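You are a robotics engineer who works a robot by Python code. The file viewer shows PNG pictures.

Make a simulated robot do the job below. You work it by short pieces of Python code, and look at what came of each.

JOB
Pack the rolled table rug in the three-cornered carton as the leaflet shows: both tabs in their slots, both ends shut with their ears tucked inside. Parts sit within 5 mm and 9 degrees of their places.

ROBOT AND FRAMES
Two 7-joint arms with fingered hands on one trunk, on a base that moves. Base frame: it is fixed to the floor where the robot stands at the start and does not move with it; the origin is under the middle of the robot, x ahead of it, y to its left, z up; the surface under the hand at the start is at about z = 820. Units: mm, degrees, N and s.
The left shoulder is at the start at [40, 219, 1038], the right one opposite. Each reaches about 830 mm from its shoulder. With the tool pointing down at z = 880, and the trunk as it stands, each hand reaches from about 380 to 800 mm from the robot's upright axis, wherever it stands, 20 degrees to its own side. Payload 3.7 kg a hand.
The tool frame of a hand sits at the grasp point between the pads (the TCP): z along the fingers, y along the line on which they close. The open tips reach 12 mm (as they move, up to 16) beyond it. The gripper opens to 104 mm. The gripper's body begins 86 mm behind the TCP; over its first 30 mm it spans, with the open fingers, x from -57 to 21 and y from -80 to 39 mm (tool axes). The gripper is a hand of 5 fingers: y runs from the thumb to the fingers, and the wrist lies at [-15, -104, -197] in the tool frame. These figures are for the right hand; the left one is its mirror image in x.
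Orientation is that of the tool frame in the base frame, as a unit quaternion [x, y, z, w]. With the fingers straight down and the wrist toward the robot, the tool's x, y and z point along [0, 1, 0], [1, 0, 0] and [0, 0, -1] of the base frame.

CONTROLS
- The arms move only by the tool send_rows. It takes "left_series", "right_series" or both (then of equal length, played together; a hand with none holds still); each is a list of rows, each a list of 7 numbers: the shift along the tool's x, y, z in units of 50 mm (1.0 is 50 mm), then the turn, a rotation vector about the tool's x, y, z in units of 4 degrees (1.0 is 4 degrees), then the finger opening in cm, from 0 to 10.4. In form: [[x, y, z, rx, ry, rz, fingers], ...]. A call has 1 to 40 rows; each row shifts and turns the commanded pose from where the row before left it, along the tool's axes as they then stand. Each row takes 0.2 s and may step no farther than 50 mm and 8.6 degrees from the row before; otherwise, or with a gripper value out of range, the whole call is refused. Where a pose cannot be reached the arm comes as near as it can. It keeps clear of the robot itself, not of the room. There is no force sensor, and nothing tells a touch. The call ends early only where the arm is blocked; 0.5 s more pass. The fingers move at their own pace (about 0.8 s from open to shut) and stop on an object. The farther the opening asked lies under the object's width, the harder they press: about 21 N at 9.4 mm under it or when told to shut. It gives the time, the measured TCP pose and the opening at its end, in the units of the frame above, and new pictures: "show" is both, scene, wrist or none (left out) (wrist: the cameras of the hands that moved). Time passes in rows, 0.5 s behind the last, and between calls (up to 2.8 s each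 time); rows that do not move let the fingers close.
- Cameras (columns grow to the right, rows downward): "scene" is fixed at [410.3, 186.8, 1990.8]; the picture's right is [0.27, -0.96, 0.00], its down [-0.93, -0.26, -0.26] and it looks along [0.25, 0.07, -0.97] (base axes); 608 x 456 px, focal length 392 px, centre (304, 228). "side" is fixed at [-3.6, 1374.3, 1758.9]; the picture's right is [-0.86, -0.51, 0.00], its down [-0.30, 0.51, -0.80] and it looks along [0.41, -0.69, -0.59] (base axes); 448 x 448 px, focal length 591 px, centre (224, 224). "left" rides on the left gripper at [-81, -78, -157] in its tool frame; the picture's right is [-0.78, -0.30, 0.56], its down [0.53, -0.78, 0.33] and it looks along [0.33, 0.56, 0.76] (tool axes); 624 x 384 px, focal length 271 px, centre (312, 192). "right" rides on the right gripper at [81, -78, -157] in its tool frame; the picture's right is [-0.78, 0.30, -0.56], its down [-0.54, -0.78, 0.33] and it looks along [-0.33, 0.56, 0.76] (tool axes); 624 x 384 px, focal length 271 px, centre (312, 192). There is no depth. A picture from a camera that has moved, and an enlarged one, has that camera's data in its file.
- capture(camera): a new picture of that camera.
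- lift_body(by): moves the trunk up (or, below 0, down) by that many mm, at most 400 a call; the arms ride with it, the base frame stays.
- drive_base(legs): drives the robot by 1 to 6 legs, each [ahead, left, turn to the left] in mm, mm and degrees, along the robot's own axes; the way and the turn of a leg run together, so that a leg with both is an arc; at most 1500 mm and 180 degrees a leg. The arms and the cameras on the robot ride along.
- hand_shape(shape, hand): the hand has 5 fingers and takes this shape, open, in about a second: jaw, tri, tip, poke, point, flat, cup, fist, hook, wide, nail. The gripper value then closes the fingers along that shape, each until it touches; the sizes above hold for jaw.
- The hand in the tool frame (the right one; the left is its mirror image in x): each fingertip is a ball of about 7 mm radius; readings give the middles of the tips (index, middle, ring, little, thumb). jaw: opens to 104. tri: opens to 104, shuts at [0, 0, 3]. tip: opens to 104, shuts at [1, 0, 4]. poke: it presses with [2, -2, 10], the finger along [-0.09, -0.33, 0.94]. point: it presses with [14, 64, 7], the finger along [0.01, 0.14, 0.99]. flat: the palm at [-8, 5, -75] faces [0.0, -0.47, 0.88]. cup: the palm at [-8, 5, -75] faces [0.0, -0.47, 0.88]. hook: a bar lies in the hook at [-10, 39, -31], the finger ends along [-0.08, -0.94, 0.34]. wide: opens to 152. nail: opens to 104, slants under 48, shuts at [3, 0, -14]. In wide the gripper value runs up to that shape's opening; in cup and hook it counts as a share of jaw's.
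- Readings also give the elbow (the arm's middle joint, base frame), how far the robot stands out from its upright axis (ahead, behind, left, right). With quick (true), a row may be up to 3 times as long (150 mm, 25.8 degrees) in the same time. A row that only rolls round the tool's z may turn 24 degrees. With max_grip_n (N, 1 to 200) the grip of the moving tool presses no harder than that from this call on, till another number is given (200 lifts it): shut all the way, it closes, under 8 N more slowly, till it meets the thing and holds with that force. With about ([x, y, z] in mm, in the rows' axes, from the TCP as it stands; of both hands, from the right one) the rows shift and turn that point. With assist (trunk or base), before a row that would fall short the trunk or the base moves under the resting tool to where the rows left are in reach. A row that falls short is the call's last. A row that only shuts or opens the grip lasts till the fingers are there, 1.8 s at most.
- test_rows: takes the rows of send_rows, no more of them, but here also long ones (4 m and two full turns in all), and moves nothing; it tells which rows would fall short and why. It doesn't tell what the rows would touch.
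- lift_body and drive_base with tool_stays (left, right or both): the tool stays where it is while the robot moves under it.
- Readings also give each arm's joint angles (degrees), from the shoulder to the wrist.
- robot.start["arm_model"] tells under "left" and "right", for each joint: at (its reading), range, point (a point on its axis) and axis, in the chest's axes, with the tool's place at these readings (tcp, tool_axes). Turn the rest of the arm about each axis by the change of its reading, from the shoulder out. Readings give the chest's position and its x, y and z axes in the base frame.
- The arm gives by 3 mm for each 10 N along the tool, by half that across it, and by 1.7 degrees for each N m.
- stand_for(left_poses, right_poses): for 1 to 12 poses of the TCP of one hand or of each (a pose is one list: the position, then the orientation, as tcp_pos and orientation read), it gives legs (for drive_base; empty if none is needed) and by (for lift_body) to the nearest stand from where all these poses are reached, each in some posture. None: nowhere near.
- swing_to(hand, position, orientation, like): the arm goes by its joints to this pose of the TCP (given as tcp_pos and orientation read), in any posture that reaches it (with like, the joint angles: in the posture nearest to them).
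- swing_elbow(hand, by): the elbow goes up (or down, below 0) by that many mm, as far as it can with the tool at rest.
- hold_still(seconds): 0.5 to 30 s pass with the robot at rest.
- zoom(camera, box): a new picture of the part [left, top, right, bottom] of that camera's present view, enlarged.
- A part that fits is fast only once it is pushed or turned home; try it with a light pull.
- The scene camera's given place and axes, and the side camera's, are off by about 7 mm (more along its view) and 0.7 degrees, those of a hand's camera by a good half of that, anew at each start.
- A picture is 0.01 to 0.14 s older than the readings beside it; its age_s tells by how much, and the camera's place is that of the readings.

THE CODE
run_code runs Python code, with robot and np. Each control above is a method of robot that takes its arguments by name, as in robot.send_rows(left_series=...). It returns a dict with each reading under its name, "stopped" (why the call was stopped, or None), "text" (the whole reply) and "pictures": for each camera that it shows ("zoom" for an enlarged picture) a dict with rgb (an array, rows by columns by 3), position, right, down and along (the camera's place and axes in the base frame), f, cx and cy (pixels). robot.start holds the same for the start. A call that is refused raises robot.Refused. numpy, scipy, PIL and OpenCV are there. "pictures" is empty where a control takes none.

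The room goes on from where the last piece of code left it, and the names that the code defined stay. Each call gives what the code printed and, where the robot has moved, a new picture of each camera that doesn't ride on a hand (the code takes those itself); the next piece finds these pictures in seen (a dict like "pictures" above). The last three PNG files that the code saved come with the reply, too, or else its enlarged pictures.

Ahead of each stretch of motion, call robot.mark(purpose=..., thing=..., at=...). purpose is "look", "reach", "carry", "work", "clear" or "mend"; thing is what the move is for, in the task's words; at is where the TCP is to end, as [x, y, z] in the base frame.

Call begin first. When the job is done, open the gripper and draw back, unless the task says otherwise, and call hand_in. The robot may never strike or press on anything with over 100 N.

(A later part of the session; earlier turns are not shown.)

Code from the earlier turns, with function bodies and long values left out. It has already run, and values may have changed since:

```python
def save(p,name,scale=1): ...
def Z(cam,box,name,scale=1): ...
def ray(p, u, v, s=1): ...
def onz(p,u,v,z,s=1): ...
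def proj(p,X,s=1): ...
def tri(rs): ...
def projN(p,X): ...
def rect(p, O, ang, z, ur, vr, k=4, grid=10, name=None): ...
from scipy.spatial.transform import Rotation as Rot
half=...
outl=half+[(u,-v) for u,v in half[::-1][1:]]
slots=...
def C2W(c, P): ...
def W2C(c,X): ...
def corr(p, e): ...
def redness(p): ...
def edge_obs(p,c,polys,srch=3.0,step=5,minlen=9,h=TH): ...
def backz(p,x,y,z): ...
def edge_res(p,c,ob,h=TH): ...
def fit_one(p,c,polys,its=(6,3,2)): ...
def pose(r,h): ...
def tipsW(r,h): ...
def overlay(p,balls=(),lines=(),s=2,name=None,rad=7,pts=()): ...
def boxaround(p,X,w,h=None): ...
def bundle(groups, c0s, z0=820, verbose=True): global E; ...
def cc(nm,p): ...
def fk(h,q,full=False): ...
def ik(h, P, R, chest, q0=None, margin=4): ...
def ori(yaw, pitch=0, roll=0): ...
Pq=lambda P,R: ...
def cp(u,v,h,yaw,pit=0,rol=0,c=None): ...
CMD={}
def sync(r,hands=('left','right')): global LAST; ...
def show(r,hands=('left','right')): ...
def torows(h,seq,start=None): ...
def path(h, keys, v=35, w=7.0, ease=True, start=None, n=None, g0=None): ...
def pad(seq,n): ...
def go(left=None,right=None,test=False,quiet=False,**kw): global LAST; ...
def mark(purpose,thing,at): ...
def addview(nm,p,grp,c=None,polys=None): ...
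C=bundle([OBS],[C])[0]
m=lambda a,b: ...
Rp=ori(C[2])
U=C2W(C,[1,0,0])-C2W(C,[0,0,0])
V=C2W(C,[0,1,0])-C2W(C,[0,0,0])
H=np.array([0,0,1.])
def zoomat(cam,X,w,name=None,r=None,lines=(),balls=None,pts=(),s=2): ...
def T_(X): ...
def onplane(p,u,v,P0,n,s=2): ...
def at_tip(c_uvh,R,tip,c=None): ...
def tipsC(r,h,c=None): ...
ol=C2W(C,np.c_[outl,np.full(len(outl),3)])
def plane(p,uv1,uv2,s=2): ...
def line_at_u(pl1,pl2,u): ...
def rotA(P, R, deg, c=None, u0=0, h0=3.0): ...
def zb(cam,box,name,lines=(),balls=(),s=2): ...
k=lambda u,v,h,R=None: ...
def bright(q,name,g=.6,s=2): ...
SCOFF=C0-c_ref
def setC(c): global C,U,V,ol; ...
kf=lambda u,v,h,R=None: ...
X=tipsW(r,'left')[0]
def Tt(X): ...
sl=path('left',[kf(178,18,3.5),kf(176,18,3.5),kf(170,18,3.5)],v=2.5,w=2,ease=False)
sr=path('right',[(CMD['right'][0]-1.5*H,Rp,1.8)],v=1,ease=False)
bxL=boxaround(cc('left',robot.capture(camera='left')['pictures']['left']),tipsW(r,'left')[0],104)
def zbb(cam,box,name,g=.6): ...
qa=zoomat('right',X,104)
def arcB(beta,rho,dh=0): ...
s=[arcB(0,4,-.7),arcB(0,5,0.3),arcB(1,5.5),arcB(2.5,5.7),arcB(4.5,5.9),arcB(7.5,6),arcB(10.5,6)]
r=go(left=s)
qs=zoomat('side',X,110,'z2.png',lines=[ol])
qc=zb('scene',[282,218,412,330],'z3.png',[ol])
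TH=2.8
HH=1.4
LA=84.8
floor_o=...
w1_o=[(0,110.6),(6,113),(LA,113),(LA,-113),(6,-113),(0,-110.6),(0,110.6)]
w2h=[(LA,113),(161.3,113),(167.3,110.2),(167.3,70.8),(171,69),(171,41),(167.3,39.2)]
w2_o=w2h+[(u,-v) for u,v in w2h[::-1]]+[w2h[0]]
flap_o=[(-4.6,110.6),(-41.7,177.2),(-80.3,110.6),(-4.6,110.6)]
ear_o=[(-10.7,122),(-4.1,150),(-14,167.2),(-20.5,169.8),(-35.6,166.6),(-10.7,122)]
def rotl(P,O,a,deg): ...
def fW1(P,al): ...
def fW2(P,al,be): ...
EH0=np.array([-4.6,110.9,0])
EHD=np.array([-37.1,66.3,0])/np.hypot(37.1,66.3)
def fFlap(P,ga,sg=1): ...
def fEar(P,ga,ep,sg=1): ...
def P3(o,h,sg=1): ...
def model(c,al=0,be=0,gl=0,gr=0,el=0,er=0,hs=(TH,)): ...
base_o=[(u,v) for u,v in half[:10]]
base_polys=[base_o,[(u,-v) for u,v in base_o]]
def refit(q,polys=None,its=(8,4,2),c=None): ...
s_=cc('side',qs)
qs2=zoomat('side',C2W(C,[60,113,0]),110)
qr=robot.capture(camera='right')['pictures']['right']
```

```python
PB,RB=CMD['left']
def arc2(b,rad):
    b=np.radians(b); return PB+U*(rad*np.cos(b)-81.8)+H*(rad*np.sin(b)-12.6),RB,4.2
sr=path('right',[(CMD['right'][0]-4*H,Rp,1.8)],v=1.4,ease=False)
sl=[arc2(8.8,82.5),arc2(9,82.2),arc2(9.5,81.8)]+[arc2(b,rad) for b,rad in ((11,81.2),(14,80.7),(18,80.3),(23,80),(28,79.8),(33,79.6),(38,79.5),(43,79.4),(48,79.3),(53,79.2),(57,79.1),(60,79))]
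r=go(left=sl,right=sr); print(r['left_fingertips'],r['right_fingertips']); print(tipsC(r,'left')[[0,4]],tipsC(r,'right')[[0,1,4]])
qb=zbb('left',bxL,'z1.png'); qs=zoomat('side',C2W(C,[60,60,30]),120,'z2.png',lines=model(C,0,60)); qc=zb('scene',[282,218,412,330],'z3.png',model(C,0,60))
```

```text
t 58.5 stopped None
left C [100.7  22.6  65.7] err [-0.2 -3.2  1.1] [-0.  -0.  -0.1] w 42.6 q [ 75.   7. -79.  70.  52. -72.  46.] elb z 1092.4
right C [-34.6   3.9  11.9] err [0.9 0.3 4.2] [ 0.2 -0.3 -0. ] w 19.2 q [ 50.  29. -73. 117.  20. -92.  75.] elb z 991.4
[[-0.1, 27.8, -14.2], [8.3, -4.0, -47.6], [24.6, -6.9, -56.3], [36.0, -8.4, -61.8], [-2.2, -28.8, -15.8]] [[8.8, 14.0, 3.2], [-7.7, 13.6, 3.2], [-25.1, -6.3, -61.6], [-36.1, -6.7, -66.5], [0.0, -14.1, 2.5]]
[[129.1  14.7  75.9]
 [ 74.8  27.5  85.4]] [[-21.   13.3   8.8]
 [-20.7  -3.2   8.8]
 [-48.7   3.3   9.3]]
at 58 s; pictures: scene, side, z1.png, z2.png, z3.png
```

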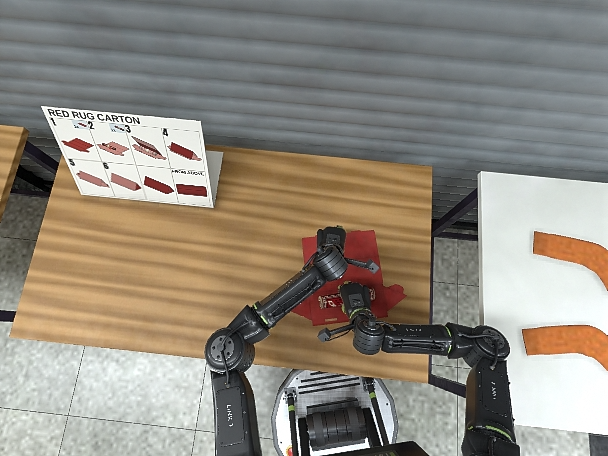

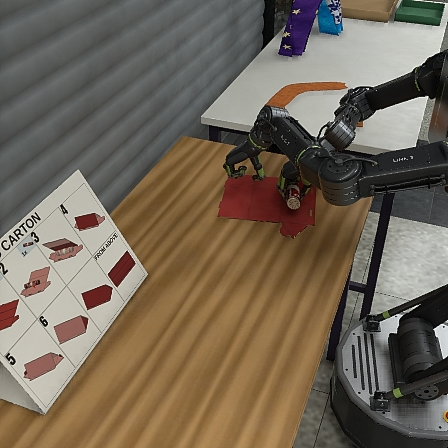

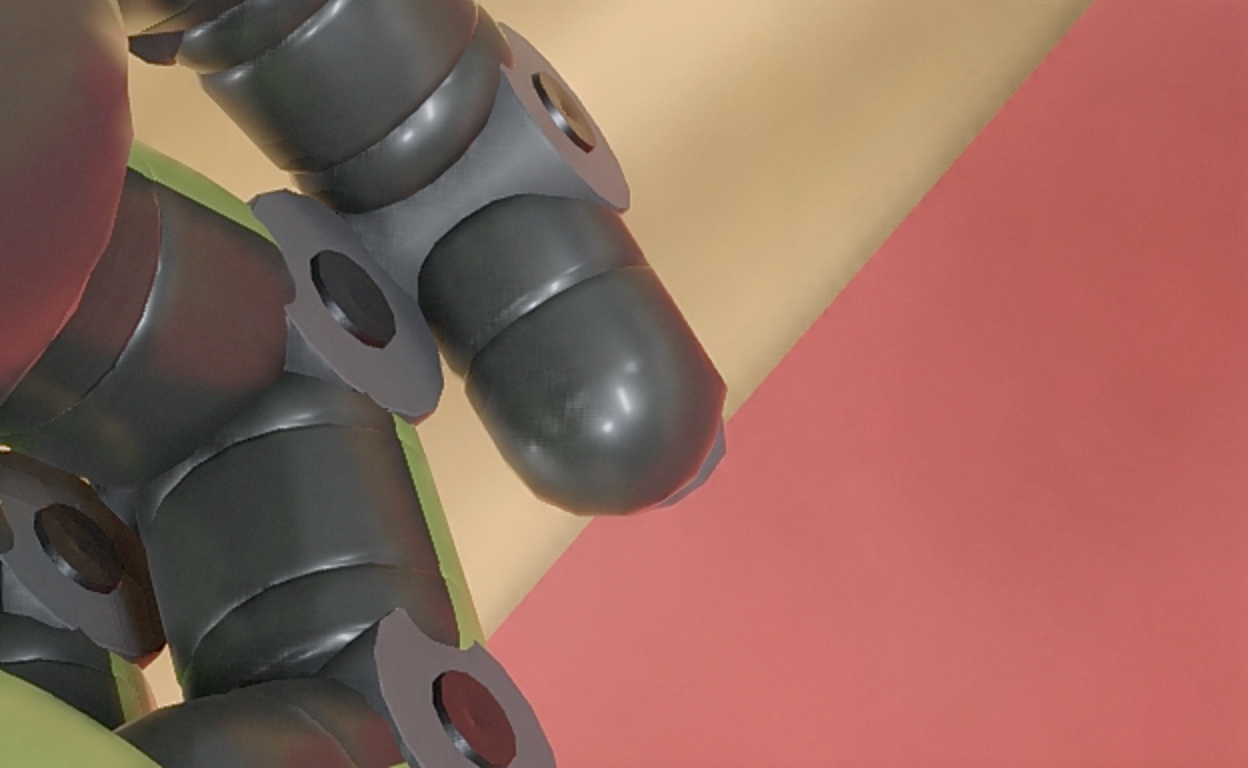

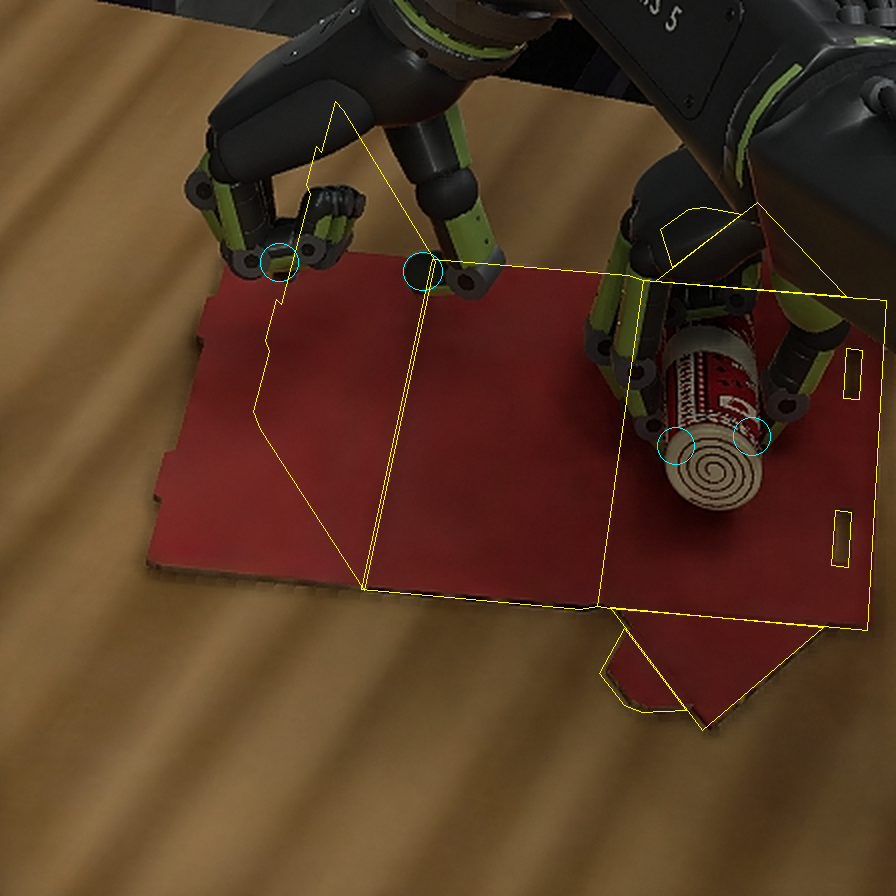

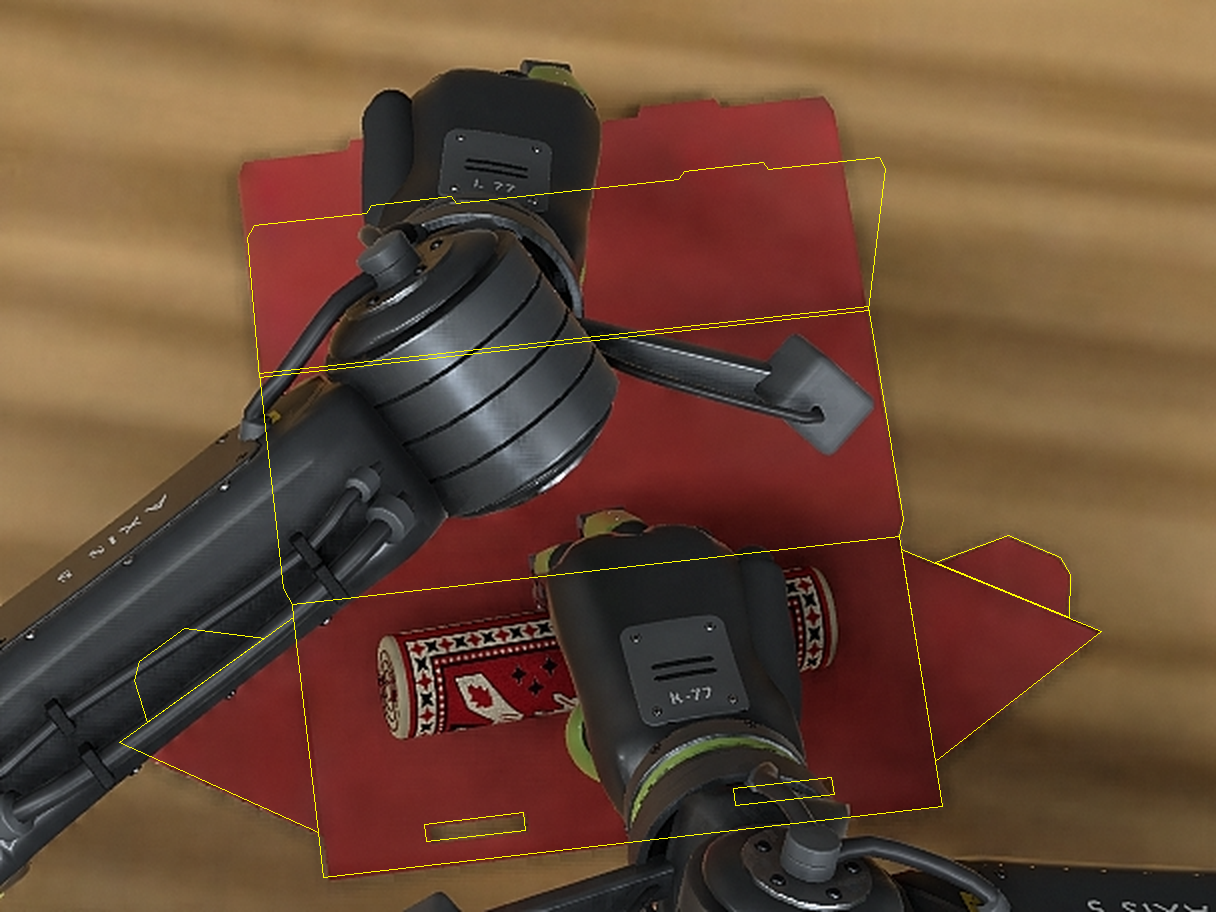

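```python
setC(refit(qc,[outl]))
Rf=ori(C[2]-15,8)
sl=path('left',[kf(170,18,30),kf(178,18,12)],v=22)
sl+=path('left',[kf(178,18,3.8),kf(176,18,3.8),kf(170.5,18,3.8)],v=2.7,ease=False,start=sl[-1][:2])
sl+=[arcB(0,3,-.5),arcB(0,3.3,0.3),arcB(1,3.5),arcB(2.5,3.5),arcB(4.5,3.5),arcB(7,3.5),arcB(9,3.5)]
mark('mend','far edge of the carton',sl[-1][0])
r=go(left=sl); print(r['left_fingertips']); print(tipsC(r,'left')[[0,4]])
qb=zbb('left',bxL,'z1.png'); qs=zoomat('side',C2W(C,[60,60,30]),120,'z2.png',lines=model(C,0,9)); qc=zb('scene',[282,218,412,330],'z3.png',model(C,0,9))
```

```text
fit [567.95, 105.13, 22.08, 821.69] 111 0.23
t 62.7 stopped None
left C [140.7  25.9   8.4] err [ 0.7 -0.5  1.2] [-0.1  0.2  0.2] w 43.3 q [ 73.   1. -84.  51.  56. -60.  39.] elb z 1083.0
[[-0.1, 27.8, -14.2], [8.3, -4.0, -47.6], [24.6, -6.9, -56.3], [36.0, -8.4, -61.8], [-2.2, -28.8, -15.8]]
[[169.2  18.2  18.5]
 [114.8  30.5  28.2]]
at 63 s; pictures: scene, side, z1.png, z2.png, z3.png
```

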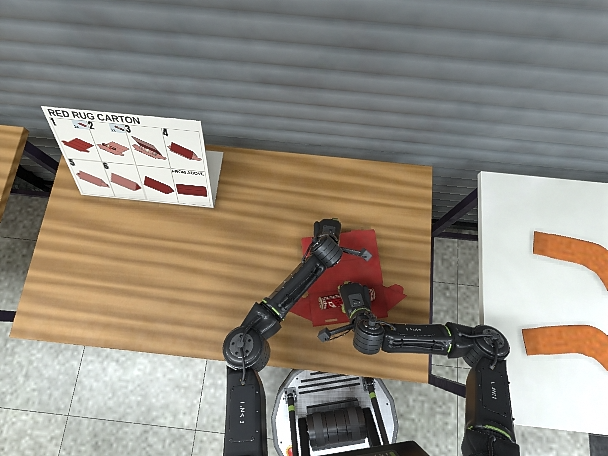

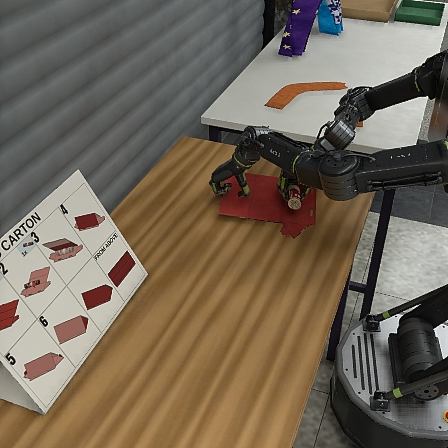

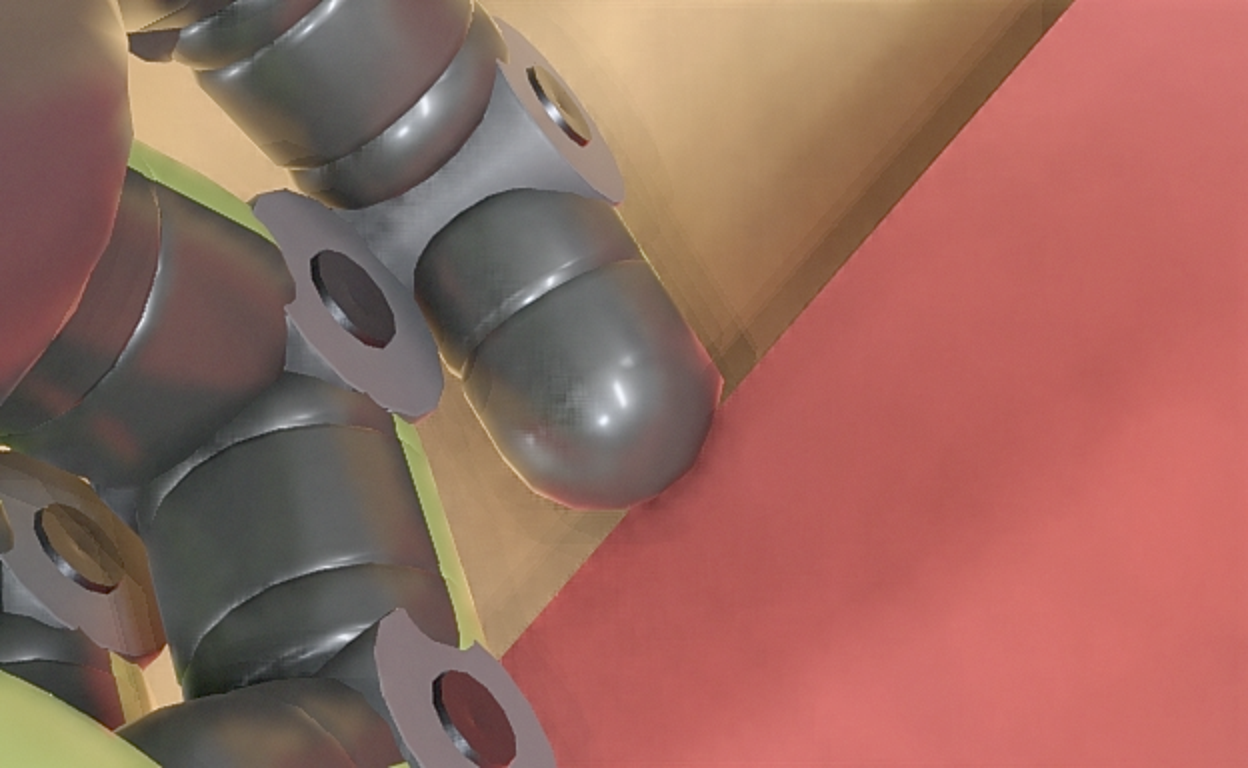

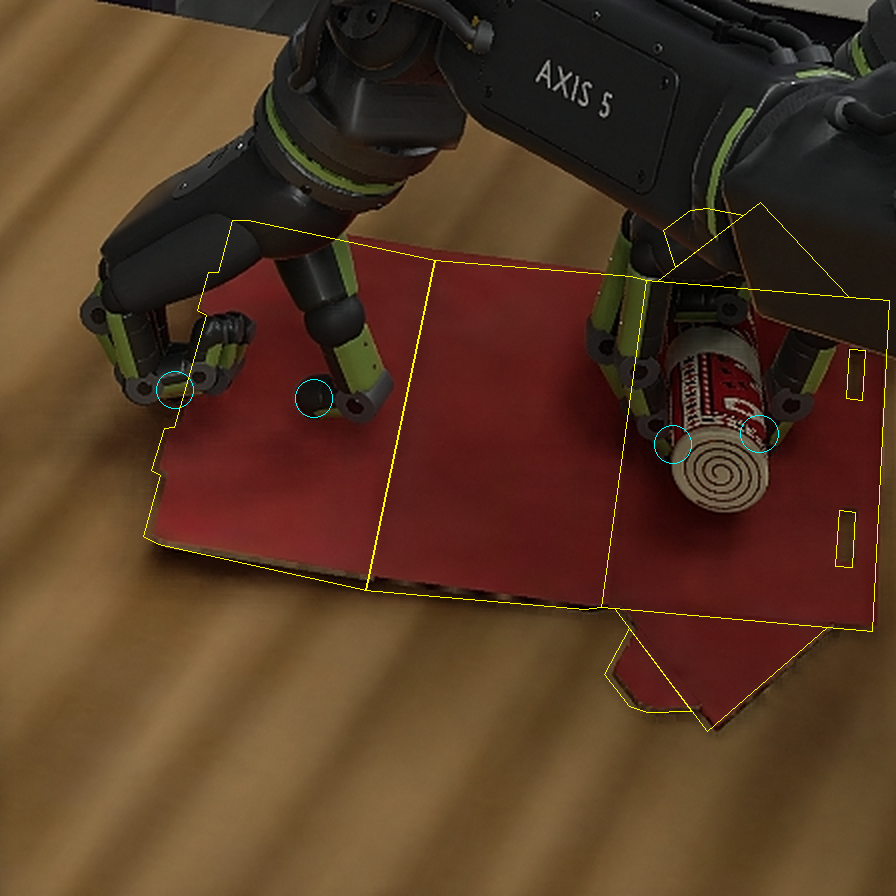

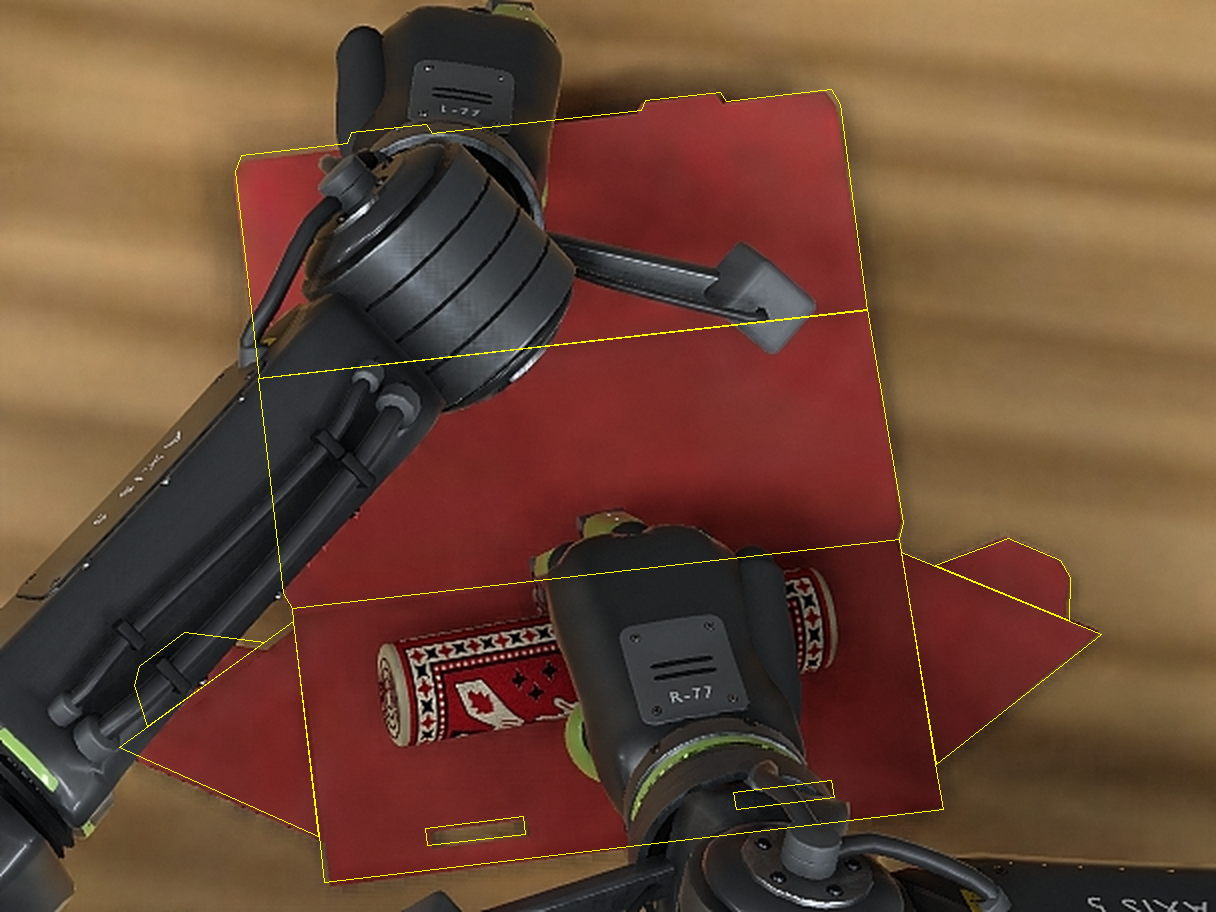

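```python
PB,RB=CMD['left']; th0=np.radians(4.3); r0=167.0
def arcA(th,rad):
    t=np.radians(th); return PB+U*(rad*np.cos(t)-r0*np.cos(th0))+H*(rad*np.sin(t)-r0*np.sin(th0)),RB,4.2
sl=[arcA(t,rad) for t,rad in ((5.3,166.8),(7,166.4),(9.5,165.9),(12,165.3),(14.5,164.7),(16.5,164.2),(17.5,164))]
mark('work','walls of the carton',sl[-1][0])
r=go(left=sl); print(r['left_fingertips']); print(tipsC(r,'left')[[0,4]])
qb=zbb('left',bxL,'z1.png'); qs=zoomat('side',C2W(C,[60,60,30]),120,'z2.png',lines=model(C,10,15)); qc=zb('scene',[282,218,412,330],'z3.png',model(C,10,15))
```

```text
t 64.5 stopped None
left C [130.4  25.6  45.8] err [ 0.5 -0.8  1.8] [-0.1  0.   0.2] w 41.8 q [ 76.   4. -82.  59.  56. -66.  42.] elb z 1094.7
[[-0.9, 26.7, -13.7], [8.3, -4.0, -47.6], [24.6, -6.9, -56.3], [36.0, -8.4, -61.8], [-2.2, -28.8, -15.8]]
[[157.5  17.6  55.6]
 [104.4  30.2  65.5]]
at 65 s; pictures: scene, side, z1.png, z2.png, z3.png
```

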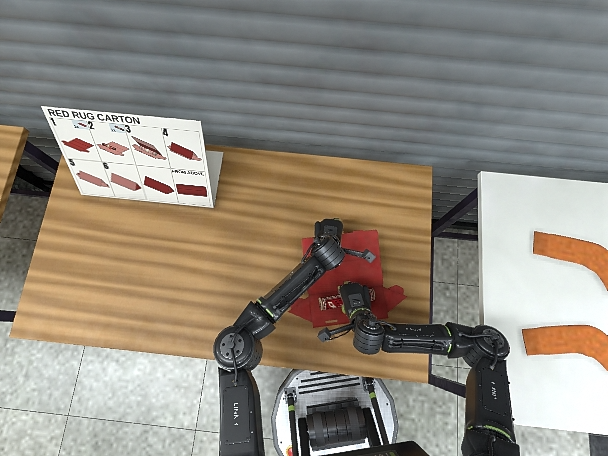

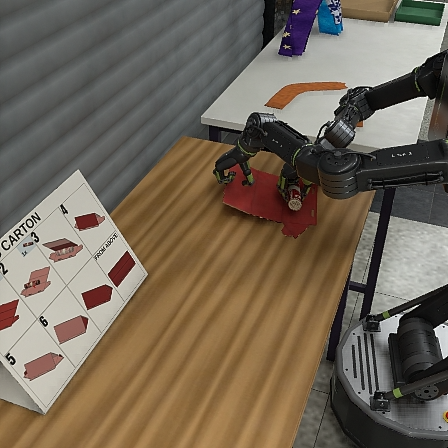

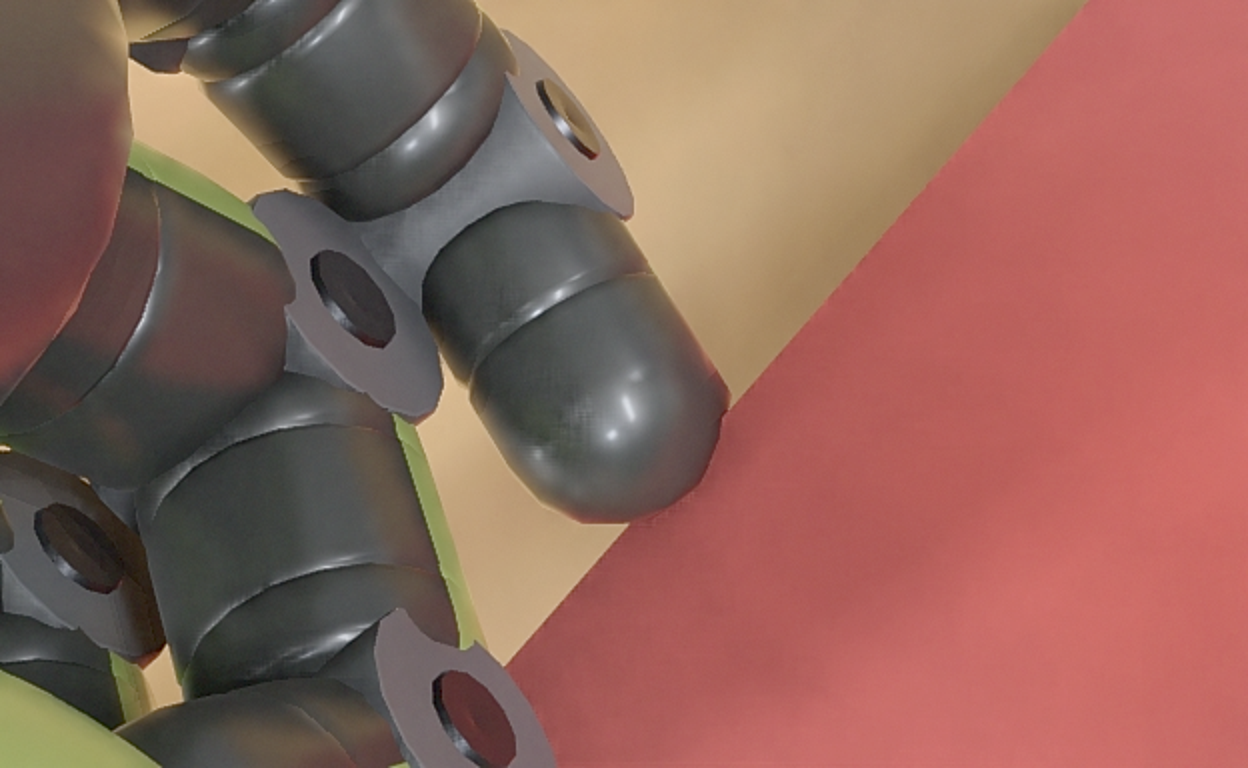

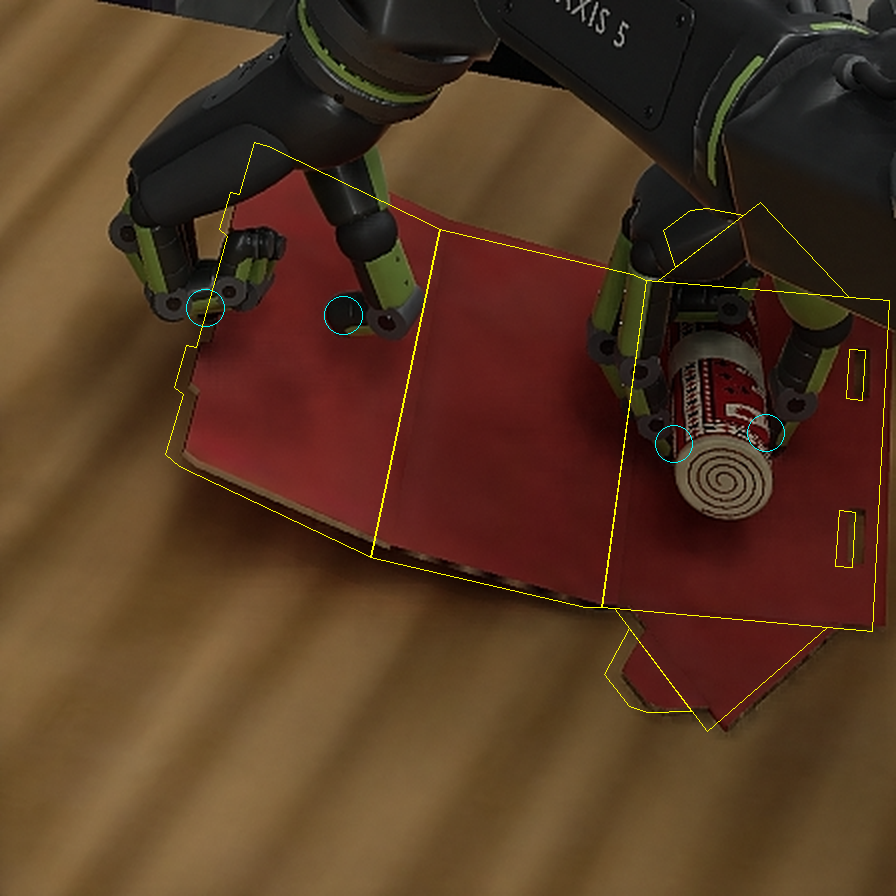

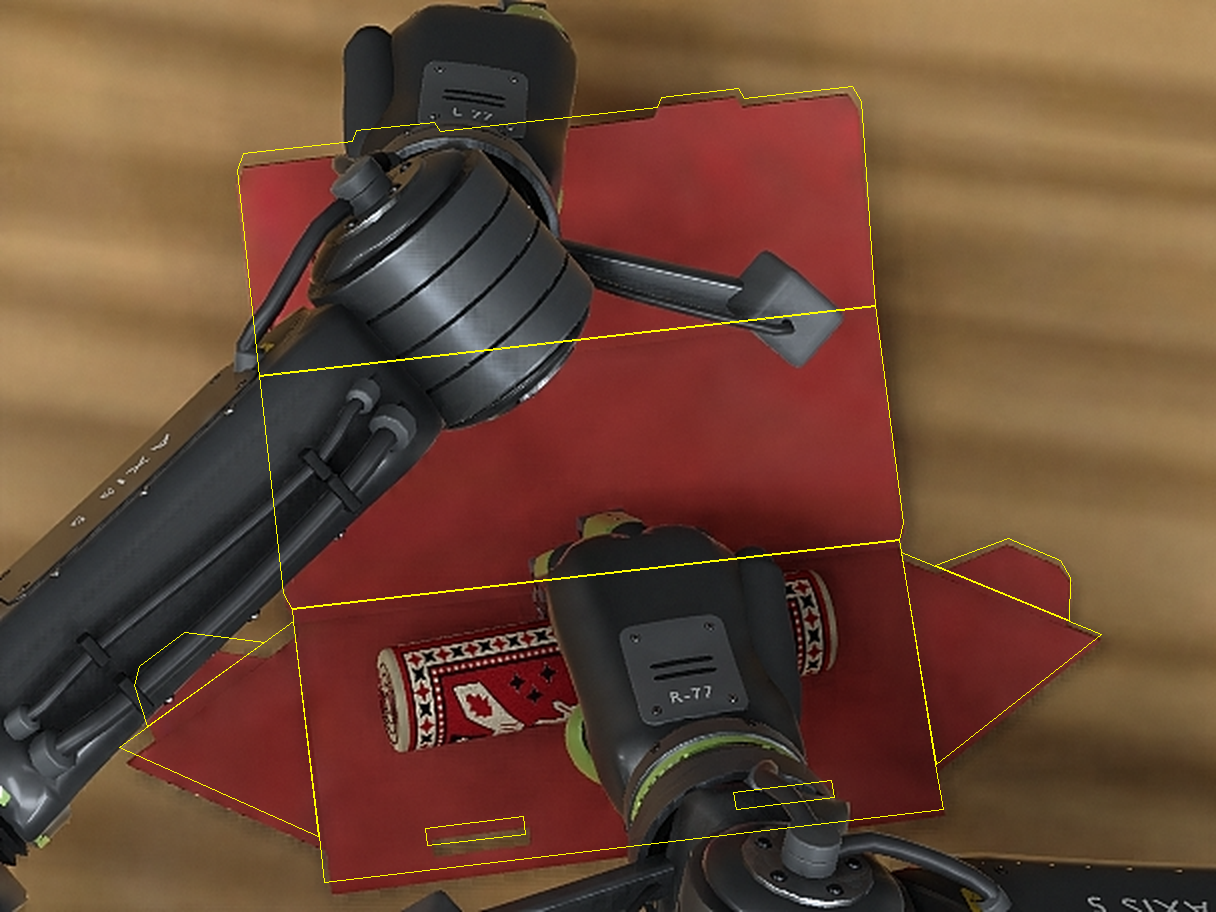

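```python
setC(refit(qc))
def edgeab(q,cam,uvB,uvE,v=113):
    s_=cc(cam,q); B=W2C(C,onplane(s_,*uvB,C2W(C,[0,v,0]),V)); Ee=W2C(C,onplane(s_,*uvE,C2W(C,[0,v,0]),V))
    al=np.degrees(np.arctan2(B[2]-HH-SIDEH,B[0])); ph=np.degrees(np.arctan2(Ee[2]-B[2],Ee[0]-B[0])); print('B',B,'E',Ee,'alpha %.1f beta %.1f'%(al,ph-al))
SIDEH=2.0
edgeab(qs,'side',(390,548),(198,463))
T0=tipsC(r,'left')[0]; Ncur=T0+[-4.5,0,-6]; th0=np.arctan2(Ncur[2]-HH,Ncur[0]); r0=np.hypot(Ncur[2]-HH,Ncur[0]); print(np.degrees(th0),r0)
PB,RB=CMD['left']; t0=np.degrees(th0)
ths=t0+np.array([1,3,6,9,12,15,18,20.5,22]); sl=[arcA(t,r0-0.17*(t-t0)) for t in ths]
r=go(left=sl); print(r['left_fingertips']); print(tipsC(r,'left')[[0,4]])
qb=zbb('left',bxL,'z1.png'); qs=zoomat('side',C2W(C,[50,60,50]),120,'z2.png',lines=model(C,28,24)); qc=zb('scene',[282,218,412,330],'z3.png',model(C,28,24))
```

```text
fit [564.1, 103.7, 22.61, 821.69] 78 0.29
B [ 81.5 113.   22.9] E [150.6 113.   52.9] alpha 13.4 beta 10.0
17.049763319067356 164.5340653007604
t 66.6 stopped None
left C [102.2  23.  100.7] err [ 1.  -2.   3.6] [ 0.  -0.2  0.2] w 43.1 q [ 80.   8. -81.  73.  57. -74.  49.] elb z 1118.3
[[-1.0, 28.7, -14.2], [8.3, -4.0, -47.6], [24.6, -6.9, -56.3], [36.0, -8.4, -61.8], [-2.2, -28.8, -15.8]]
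[[131.2  14.  110.9]
 [ 76.2  27.8 120.3]]
at 67 s; pictures: scene, side, z1.png, z2.png, z3.png
```

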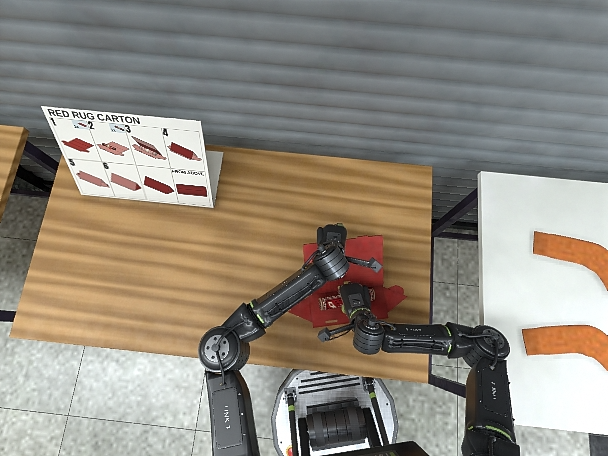

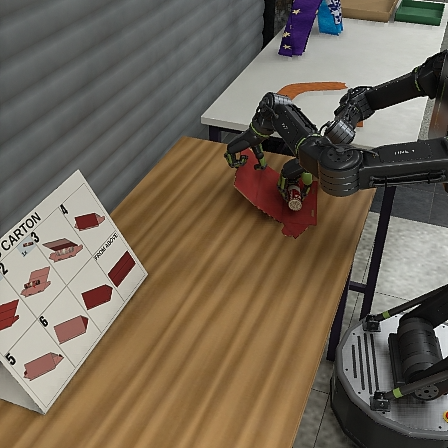

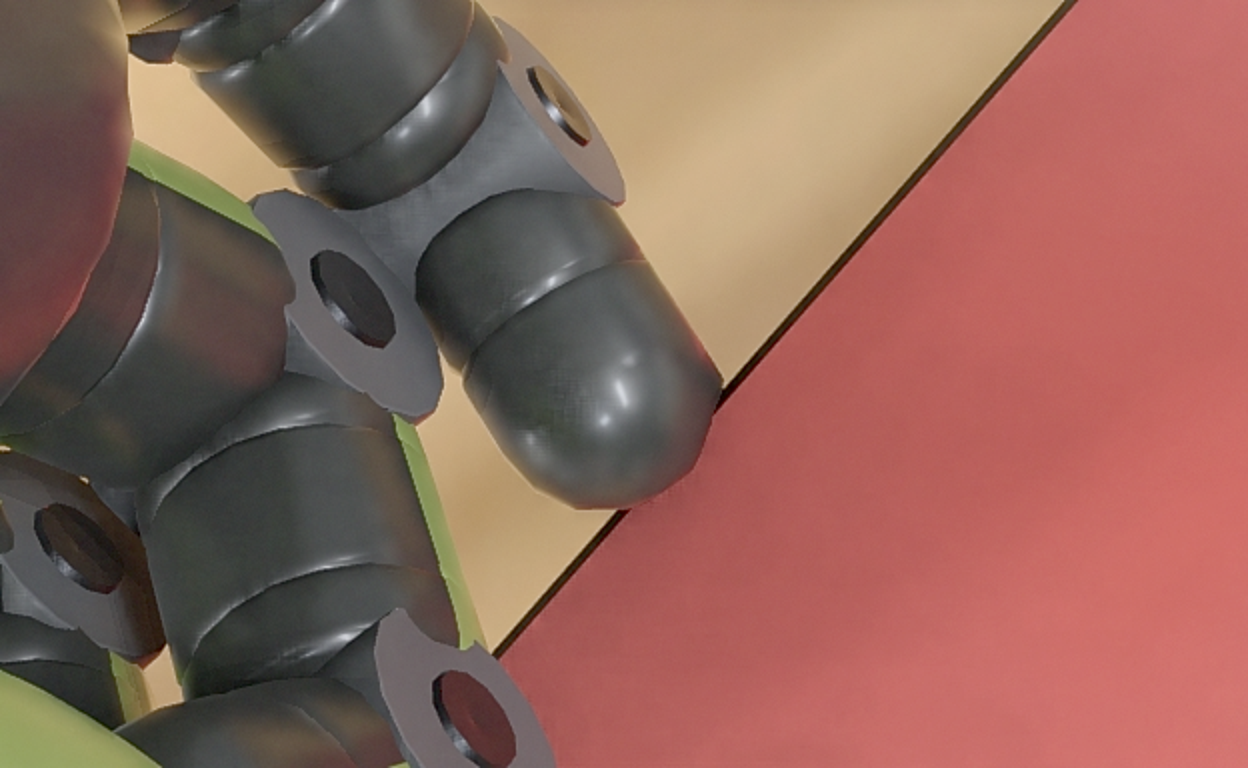

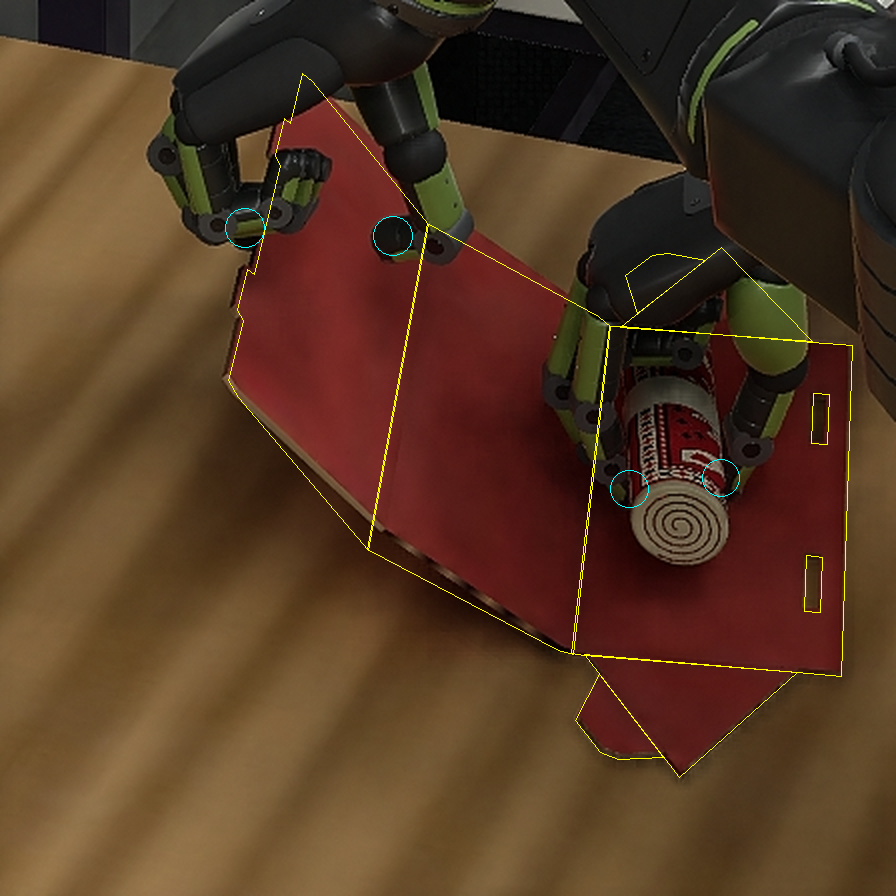

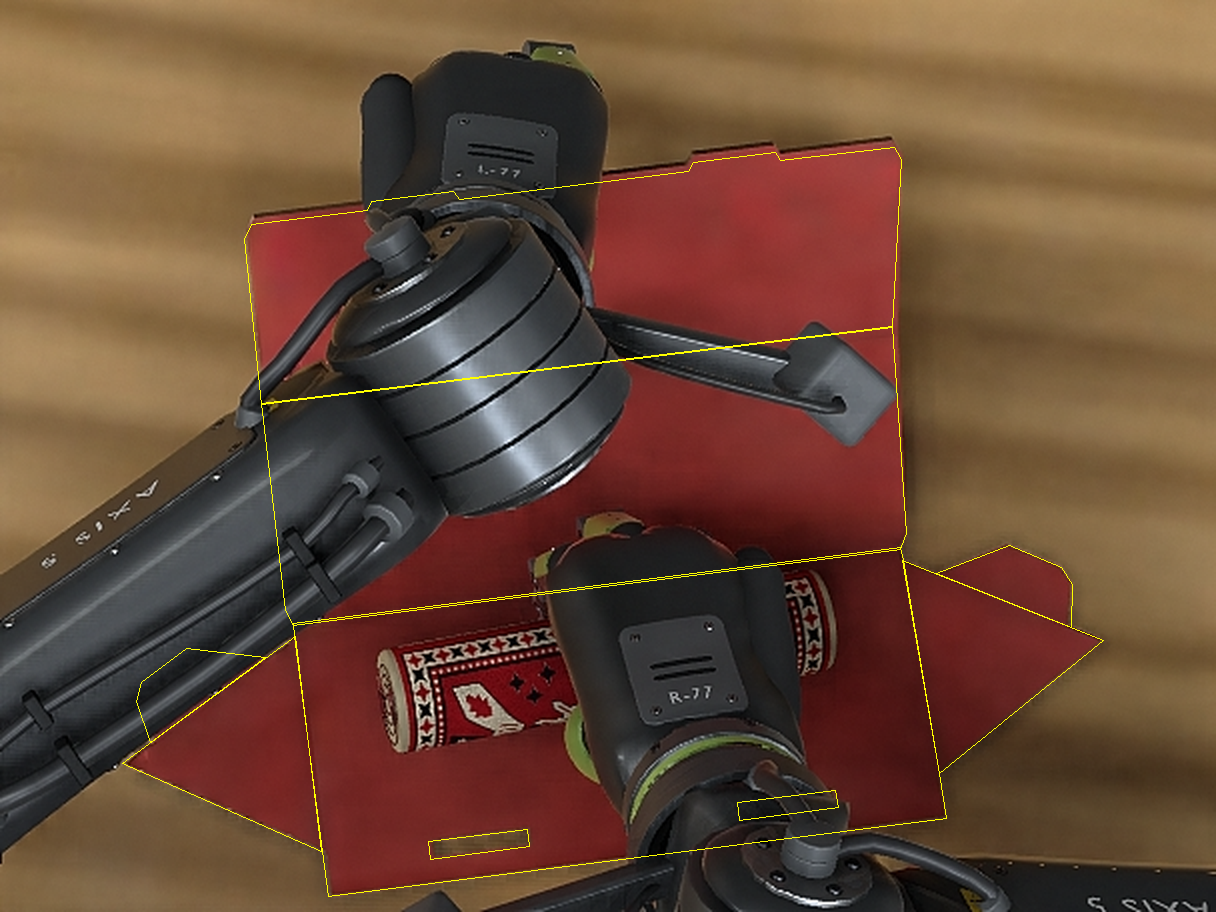

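```python
ths=t0+22+np.array([1,3,6,9,12,15,18,21,23,24]); sl=[arcA(t,r0-0.17*22-0.07*(t-t0-22)) for t in ths]
go(left=sl,test=True)
r=go(left=sl); print(r['left_fingertips']); print(tipsC(r,'left')[[0,4]])
qb=zbb('left',bxL,'z1.png'); qs=zoomat('side',C2W(C,[40,60,60]),130,'z2.png',lines=model(C,57,12)); qc=zb('scene',[282,218,412,330],'z3.png',model(C,57,12))
```

```text
10 rows: every row is in reach
left fingertips at the last pose, as now bent (base frame): [[629.0, 146.0, 971.0], [600.0, 152.0, 1009.0], [596.0, 168.0, 1018.0], [595.0, 179.0, 1024.0], [572.0, 139.0, 980.0]]
t 69.1 stopped None
left C [ 49.2  23.2 143.9] err [ 0.7 -2.   6.3] [-0.  -0.4  0.2] w 42.3 q [ 84.  13. -80.  88.  59. -82.  58.] elb z 1137.6
[[-0.8, 28.4, -13.7], [8.3, -4.0, -47.6], [24.6, -6.9, -56.3], [36.0, -8.4, -61.8], [-2.2, -28.8, -15.8]]
[[ 77.9  14.5 153.8]
 [ 23.1  28.1 163.4]]
at 69 s; pictures: scene, side, z1.png, z2.png, z3.png
```

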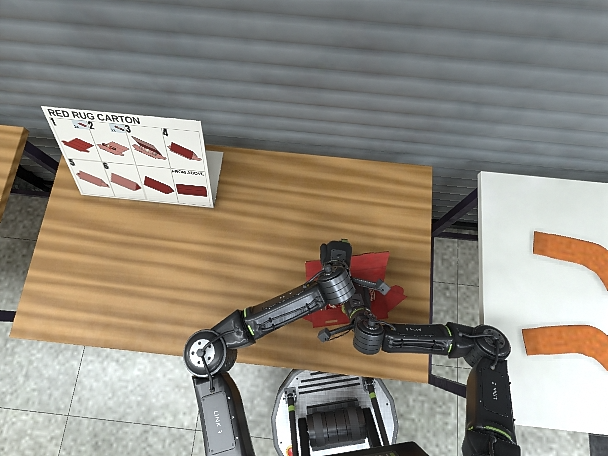

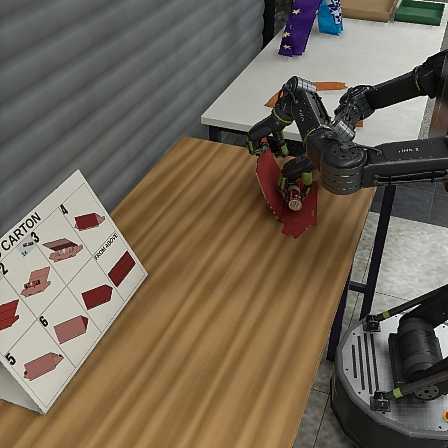

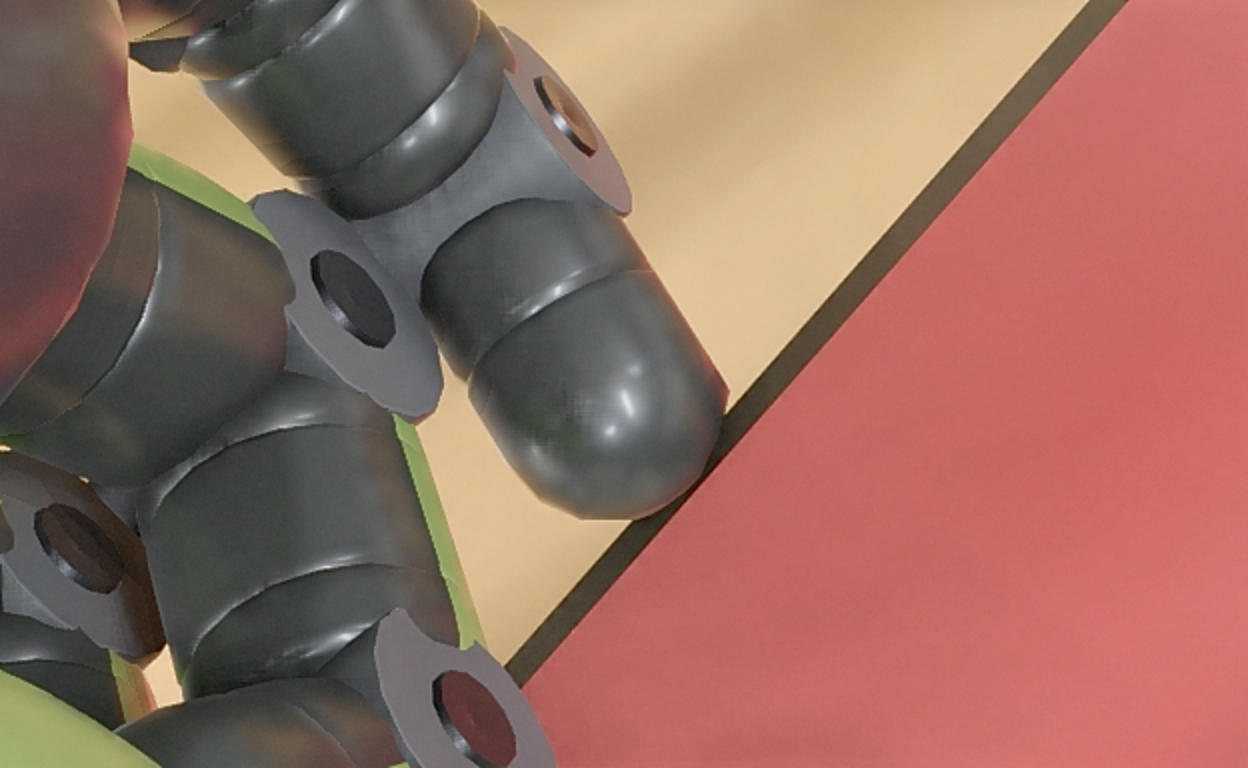

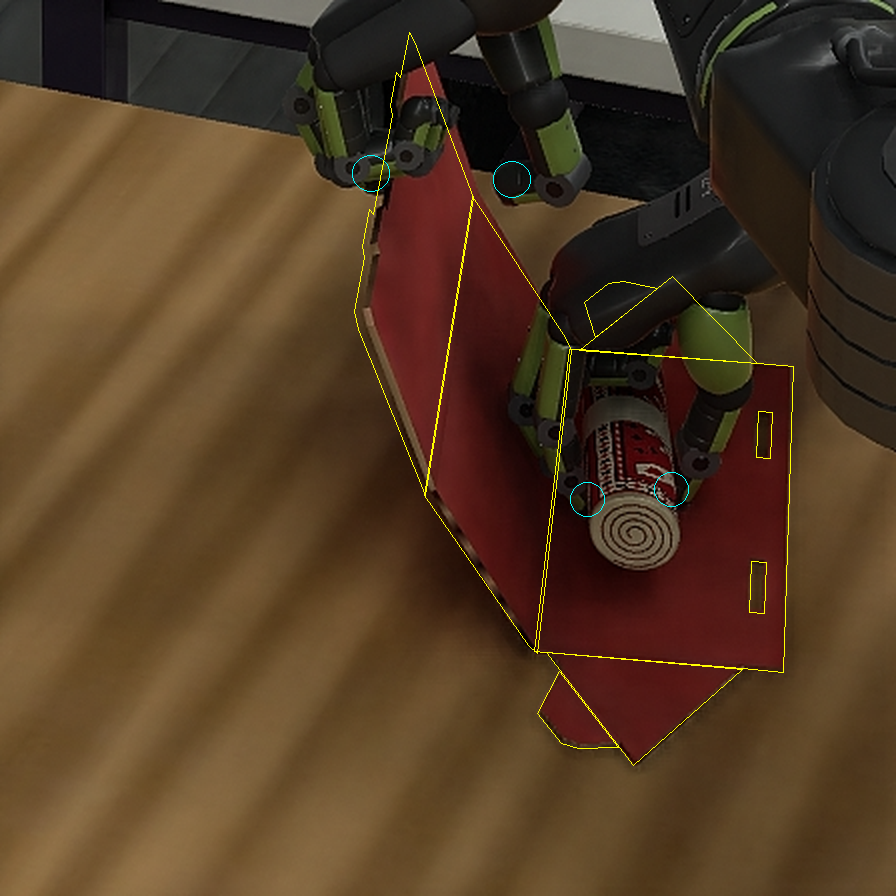

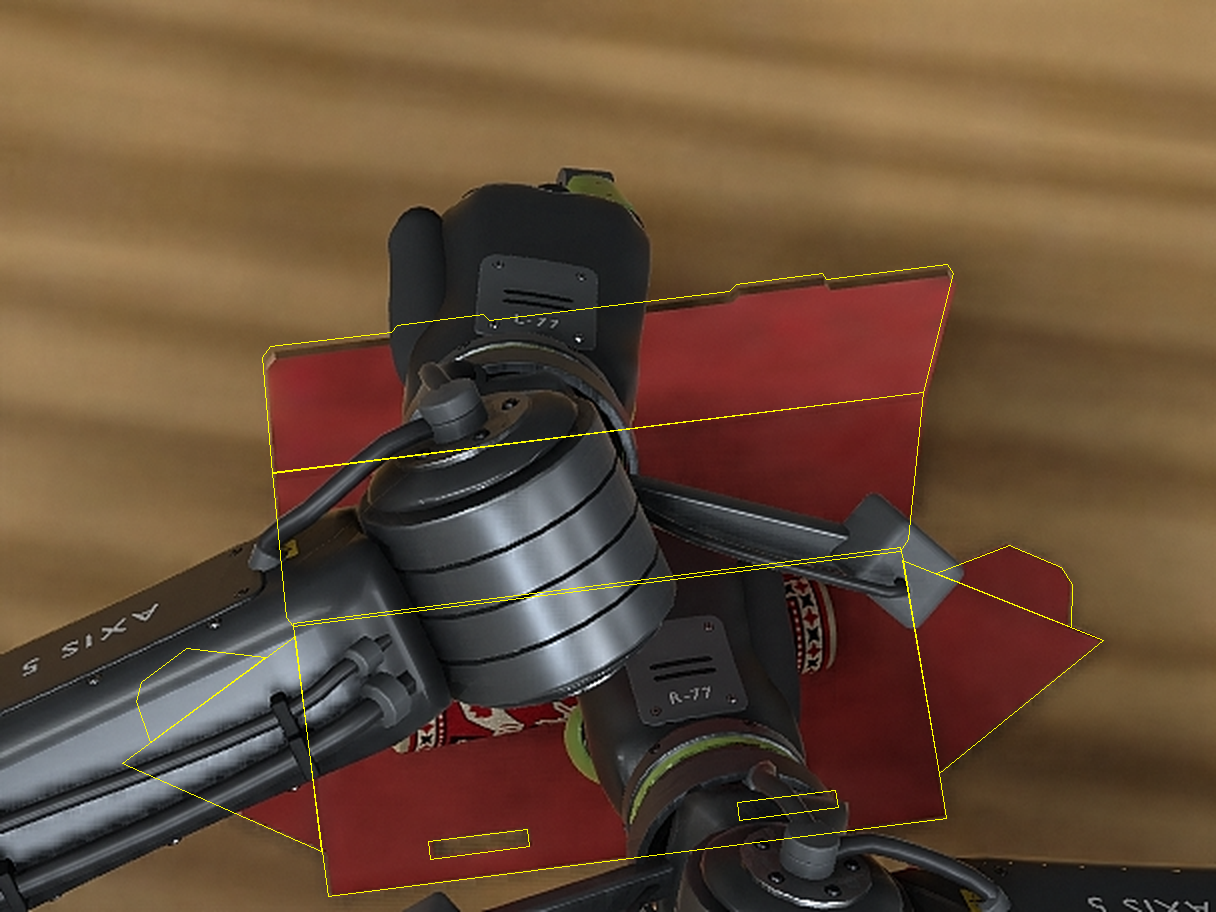

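```python
t1=t0+46; rr1=r0-0.17*22-0.07*24
sl=[arcA(t1+dt,rr1+dr) for dt,dr in ((-1,2),(-3,3.5),(-6,4.2),(-10,4.4),(-14,4.6),(-18,4.8),(-21,5),(-23,5))]
mark('clear','walls of the carton',sl[-1][0])
r=go(left=sl); print(r['left_fingertips']); print(tipsC(r,'left')[[0,4]])
qb=zbb('left',bxL,'z1.png'); qs=zoomat('side',C2W(C,[40,60,60]),130,'z2.png',lines=model(C,40,0))
```

```text
t 71.1 stopped None
left C [101.6  25.5 103.3] err [-1.2 -0.2  1.9] [ 0.  -0.   0.1] w 42.9 q [ 80.   8. -81.  73.  58. -74.  48.] elb z 1119.5
[[-0.8, 28.4, -13.7], [8.3, -4.0, -47.6], [24.6, -6.9, -56.3], [36.0, -8.4, -61.8], [-2.2, -28.8, -15.8]]
[[130.3  16.7 112.9]
 [ 75.6  30.4 123. ]]
at 71 s; pictures: scene, side, z1.png, z2.png
```

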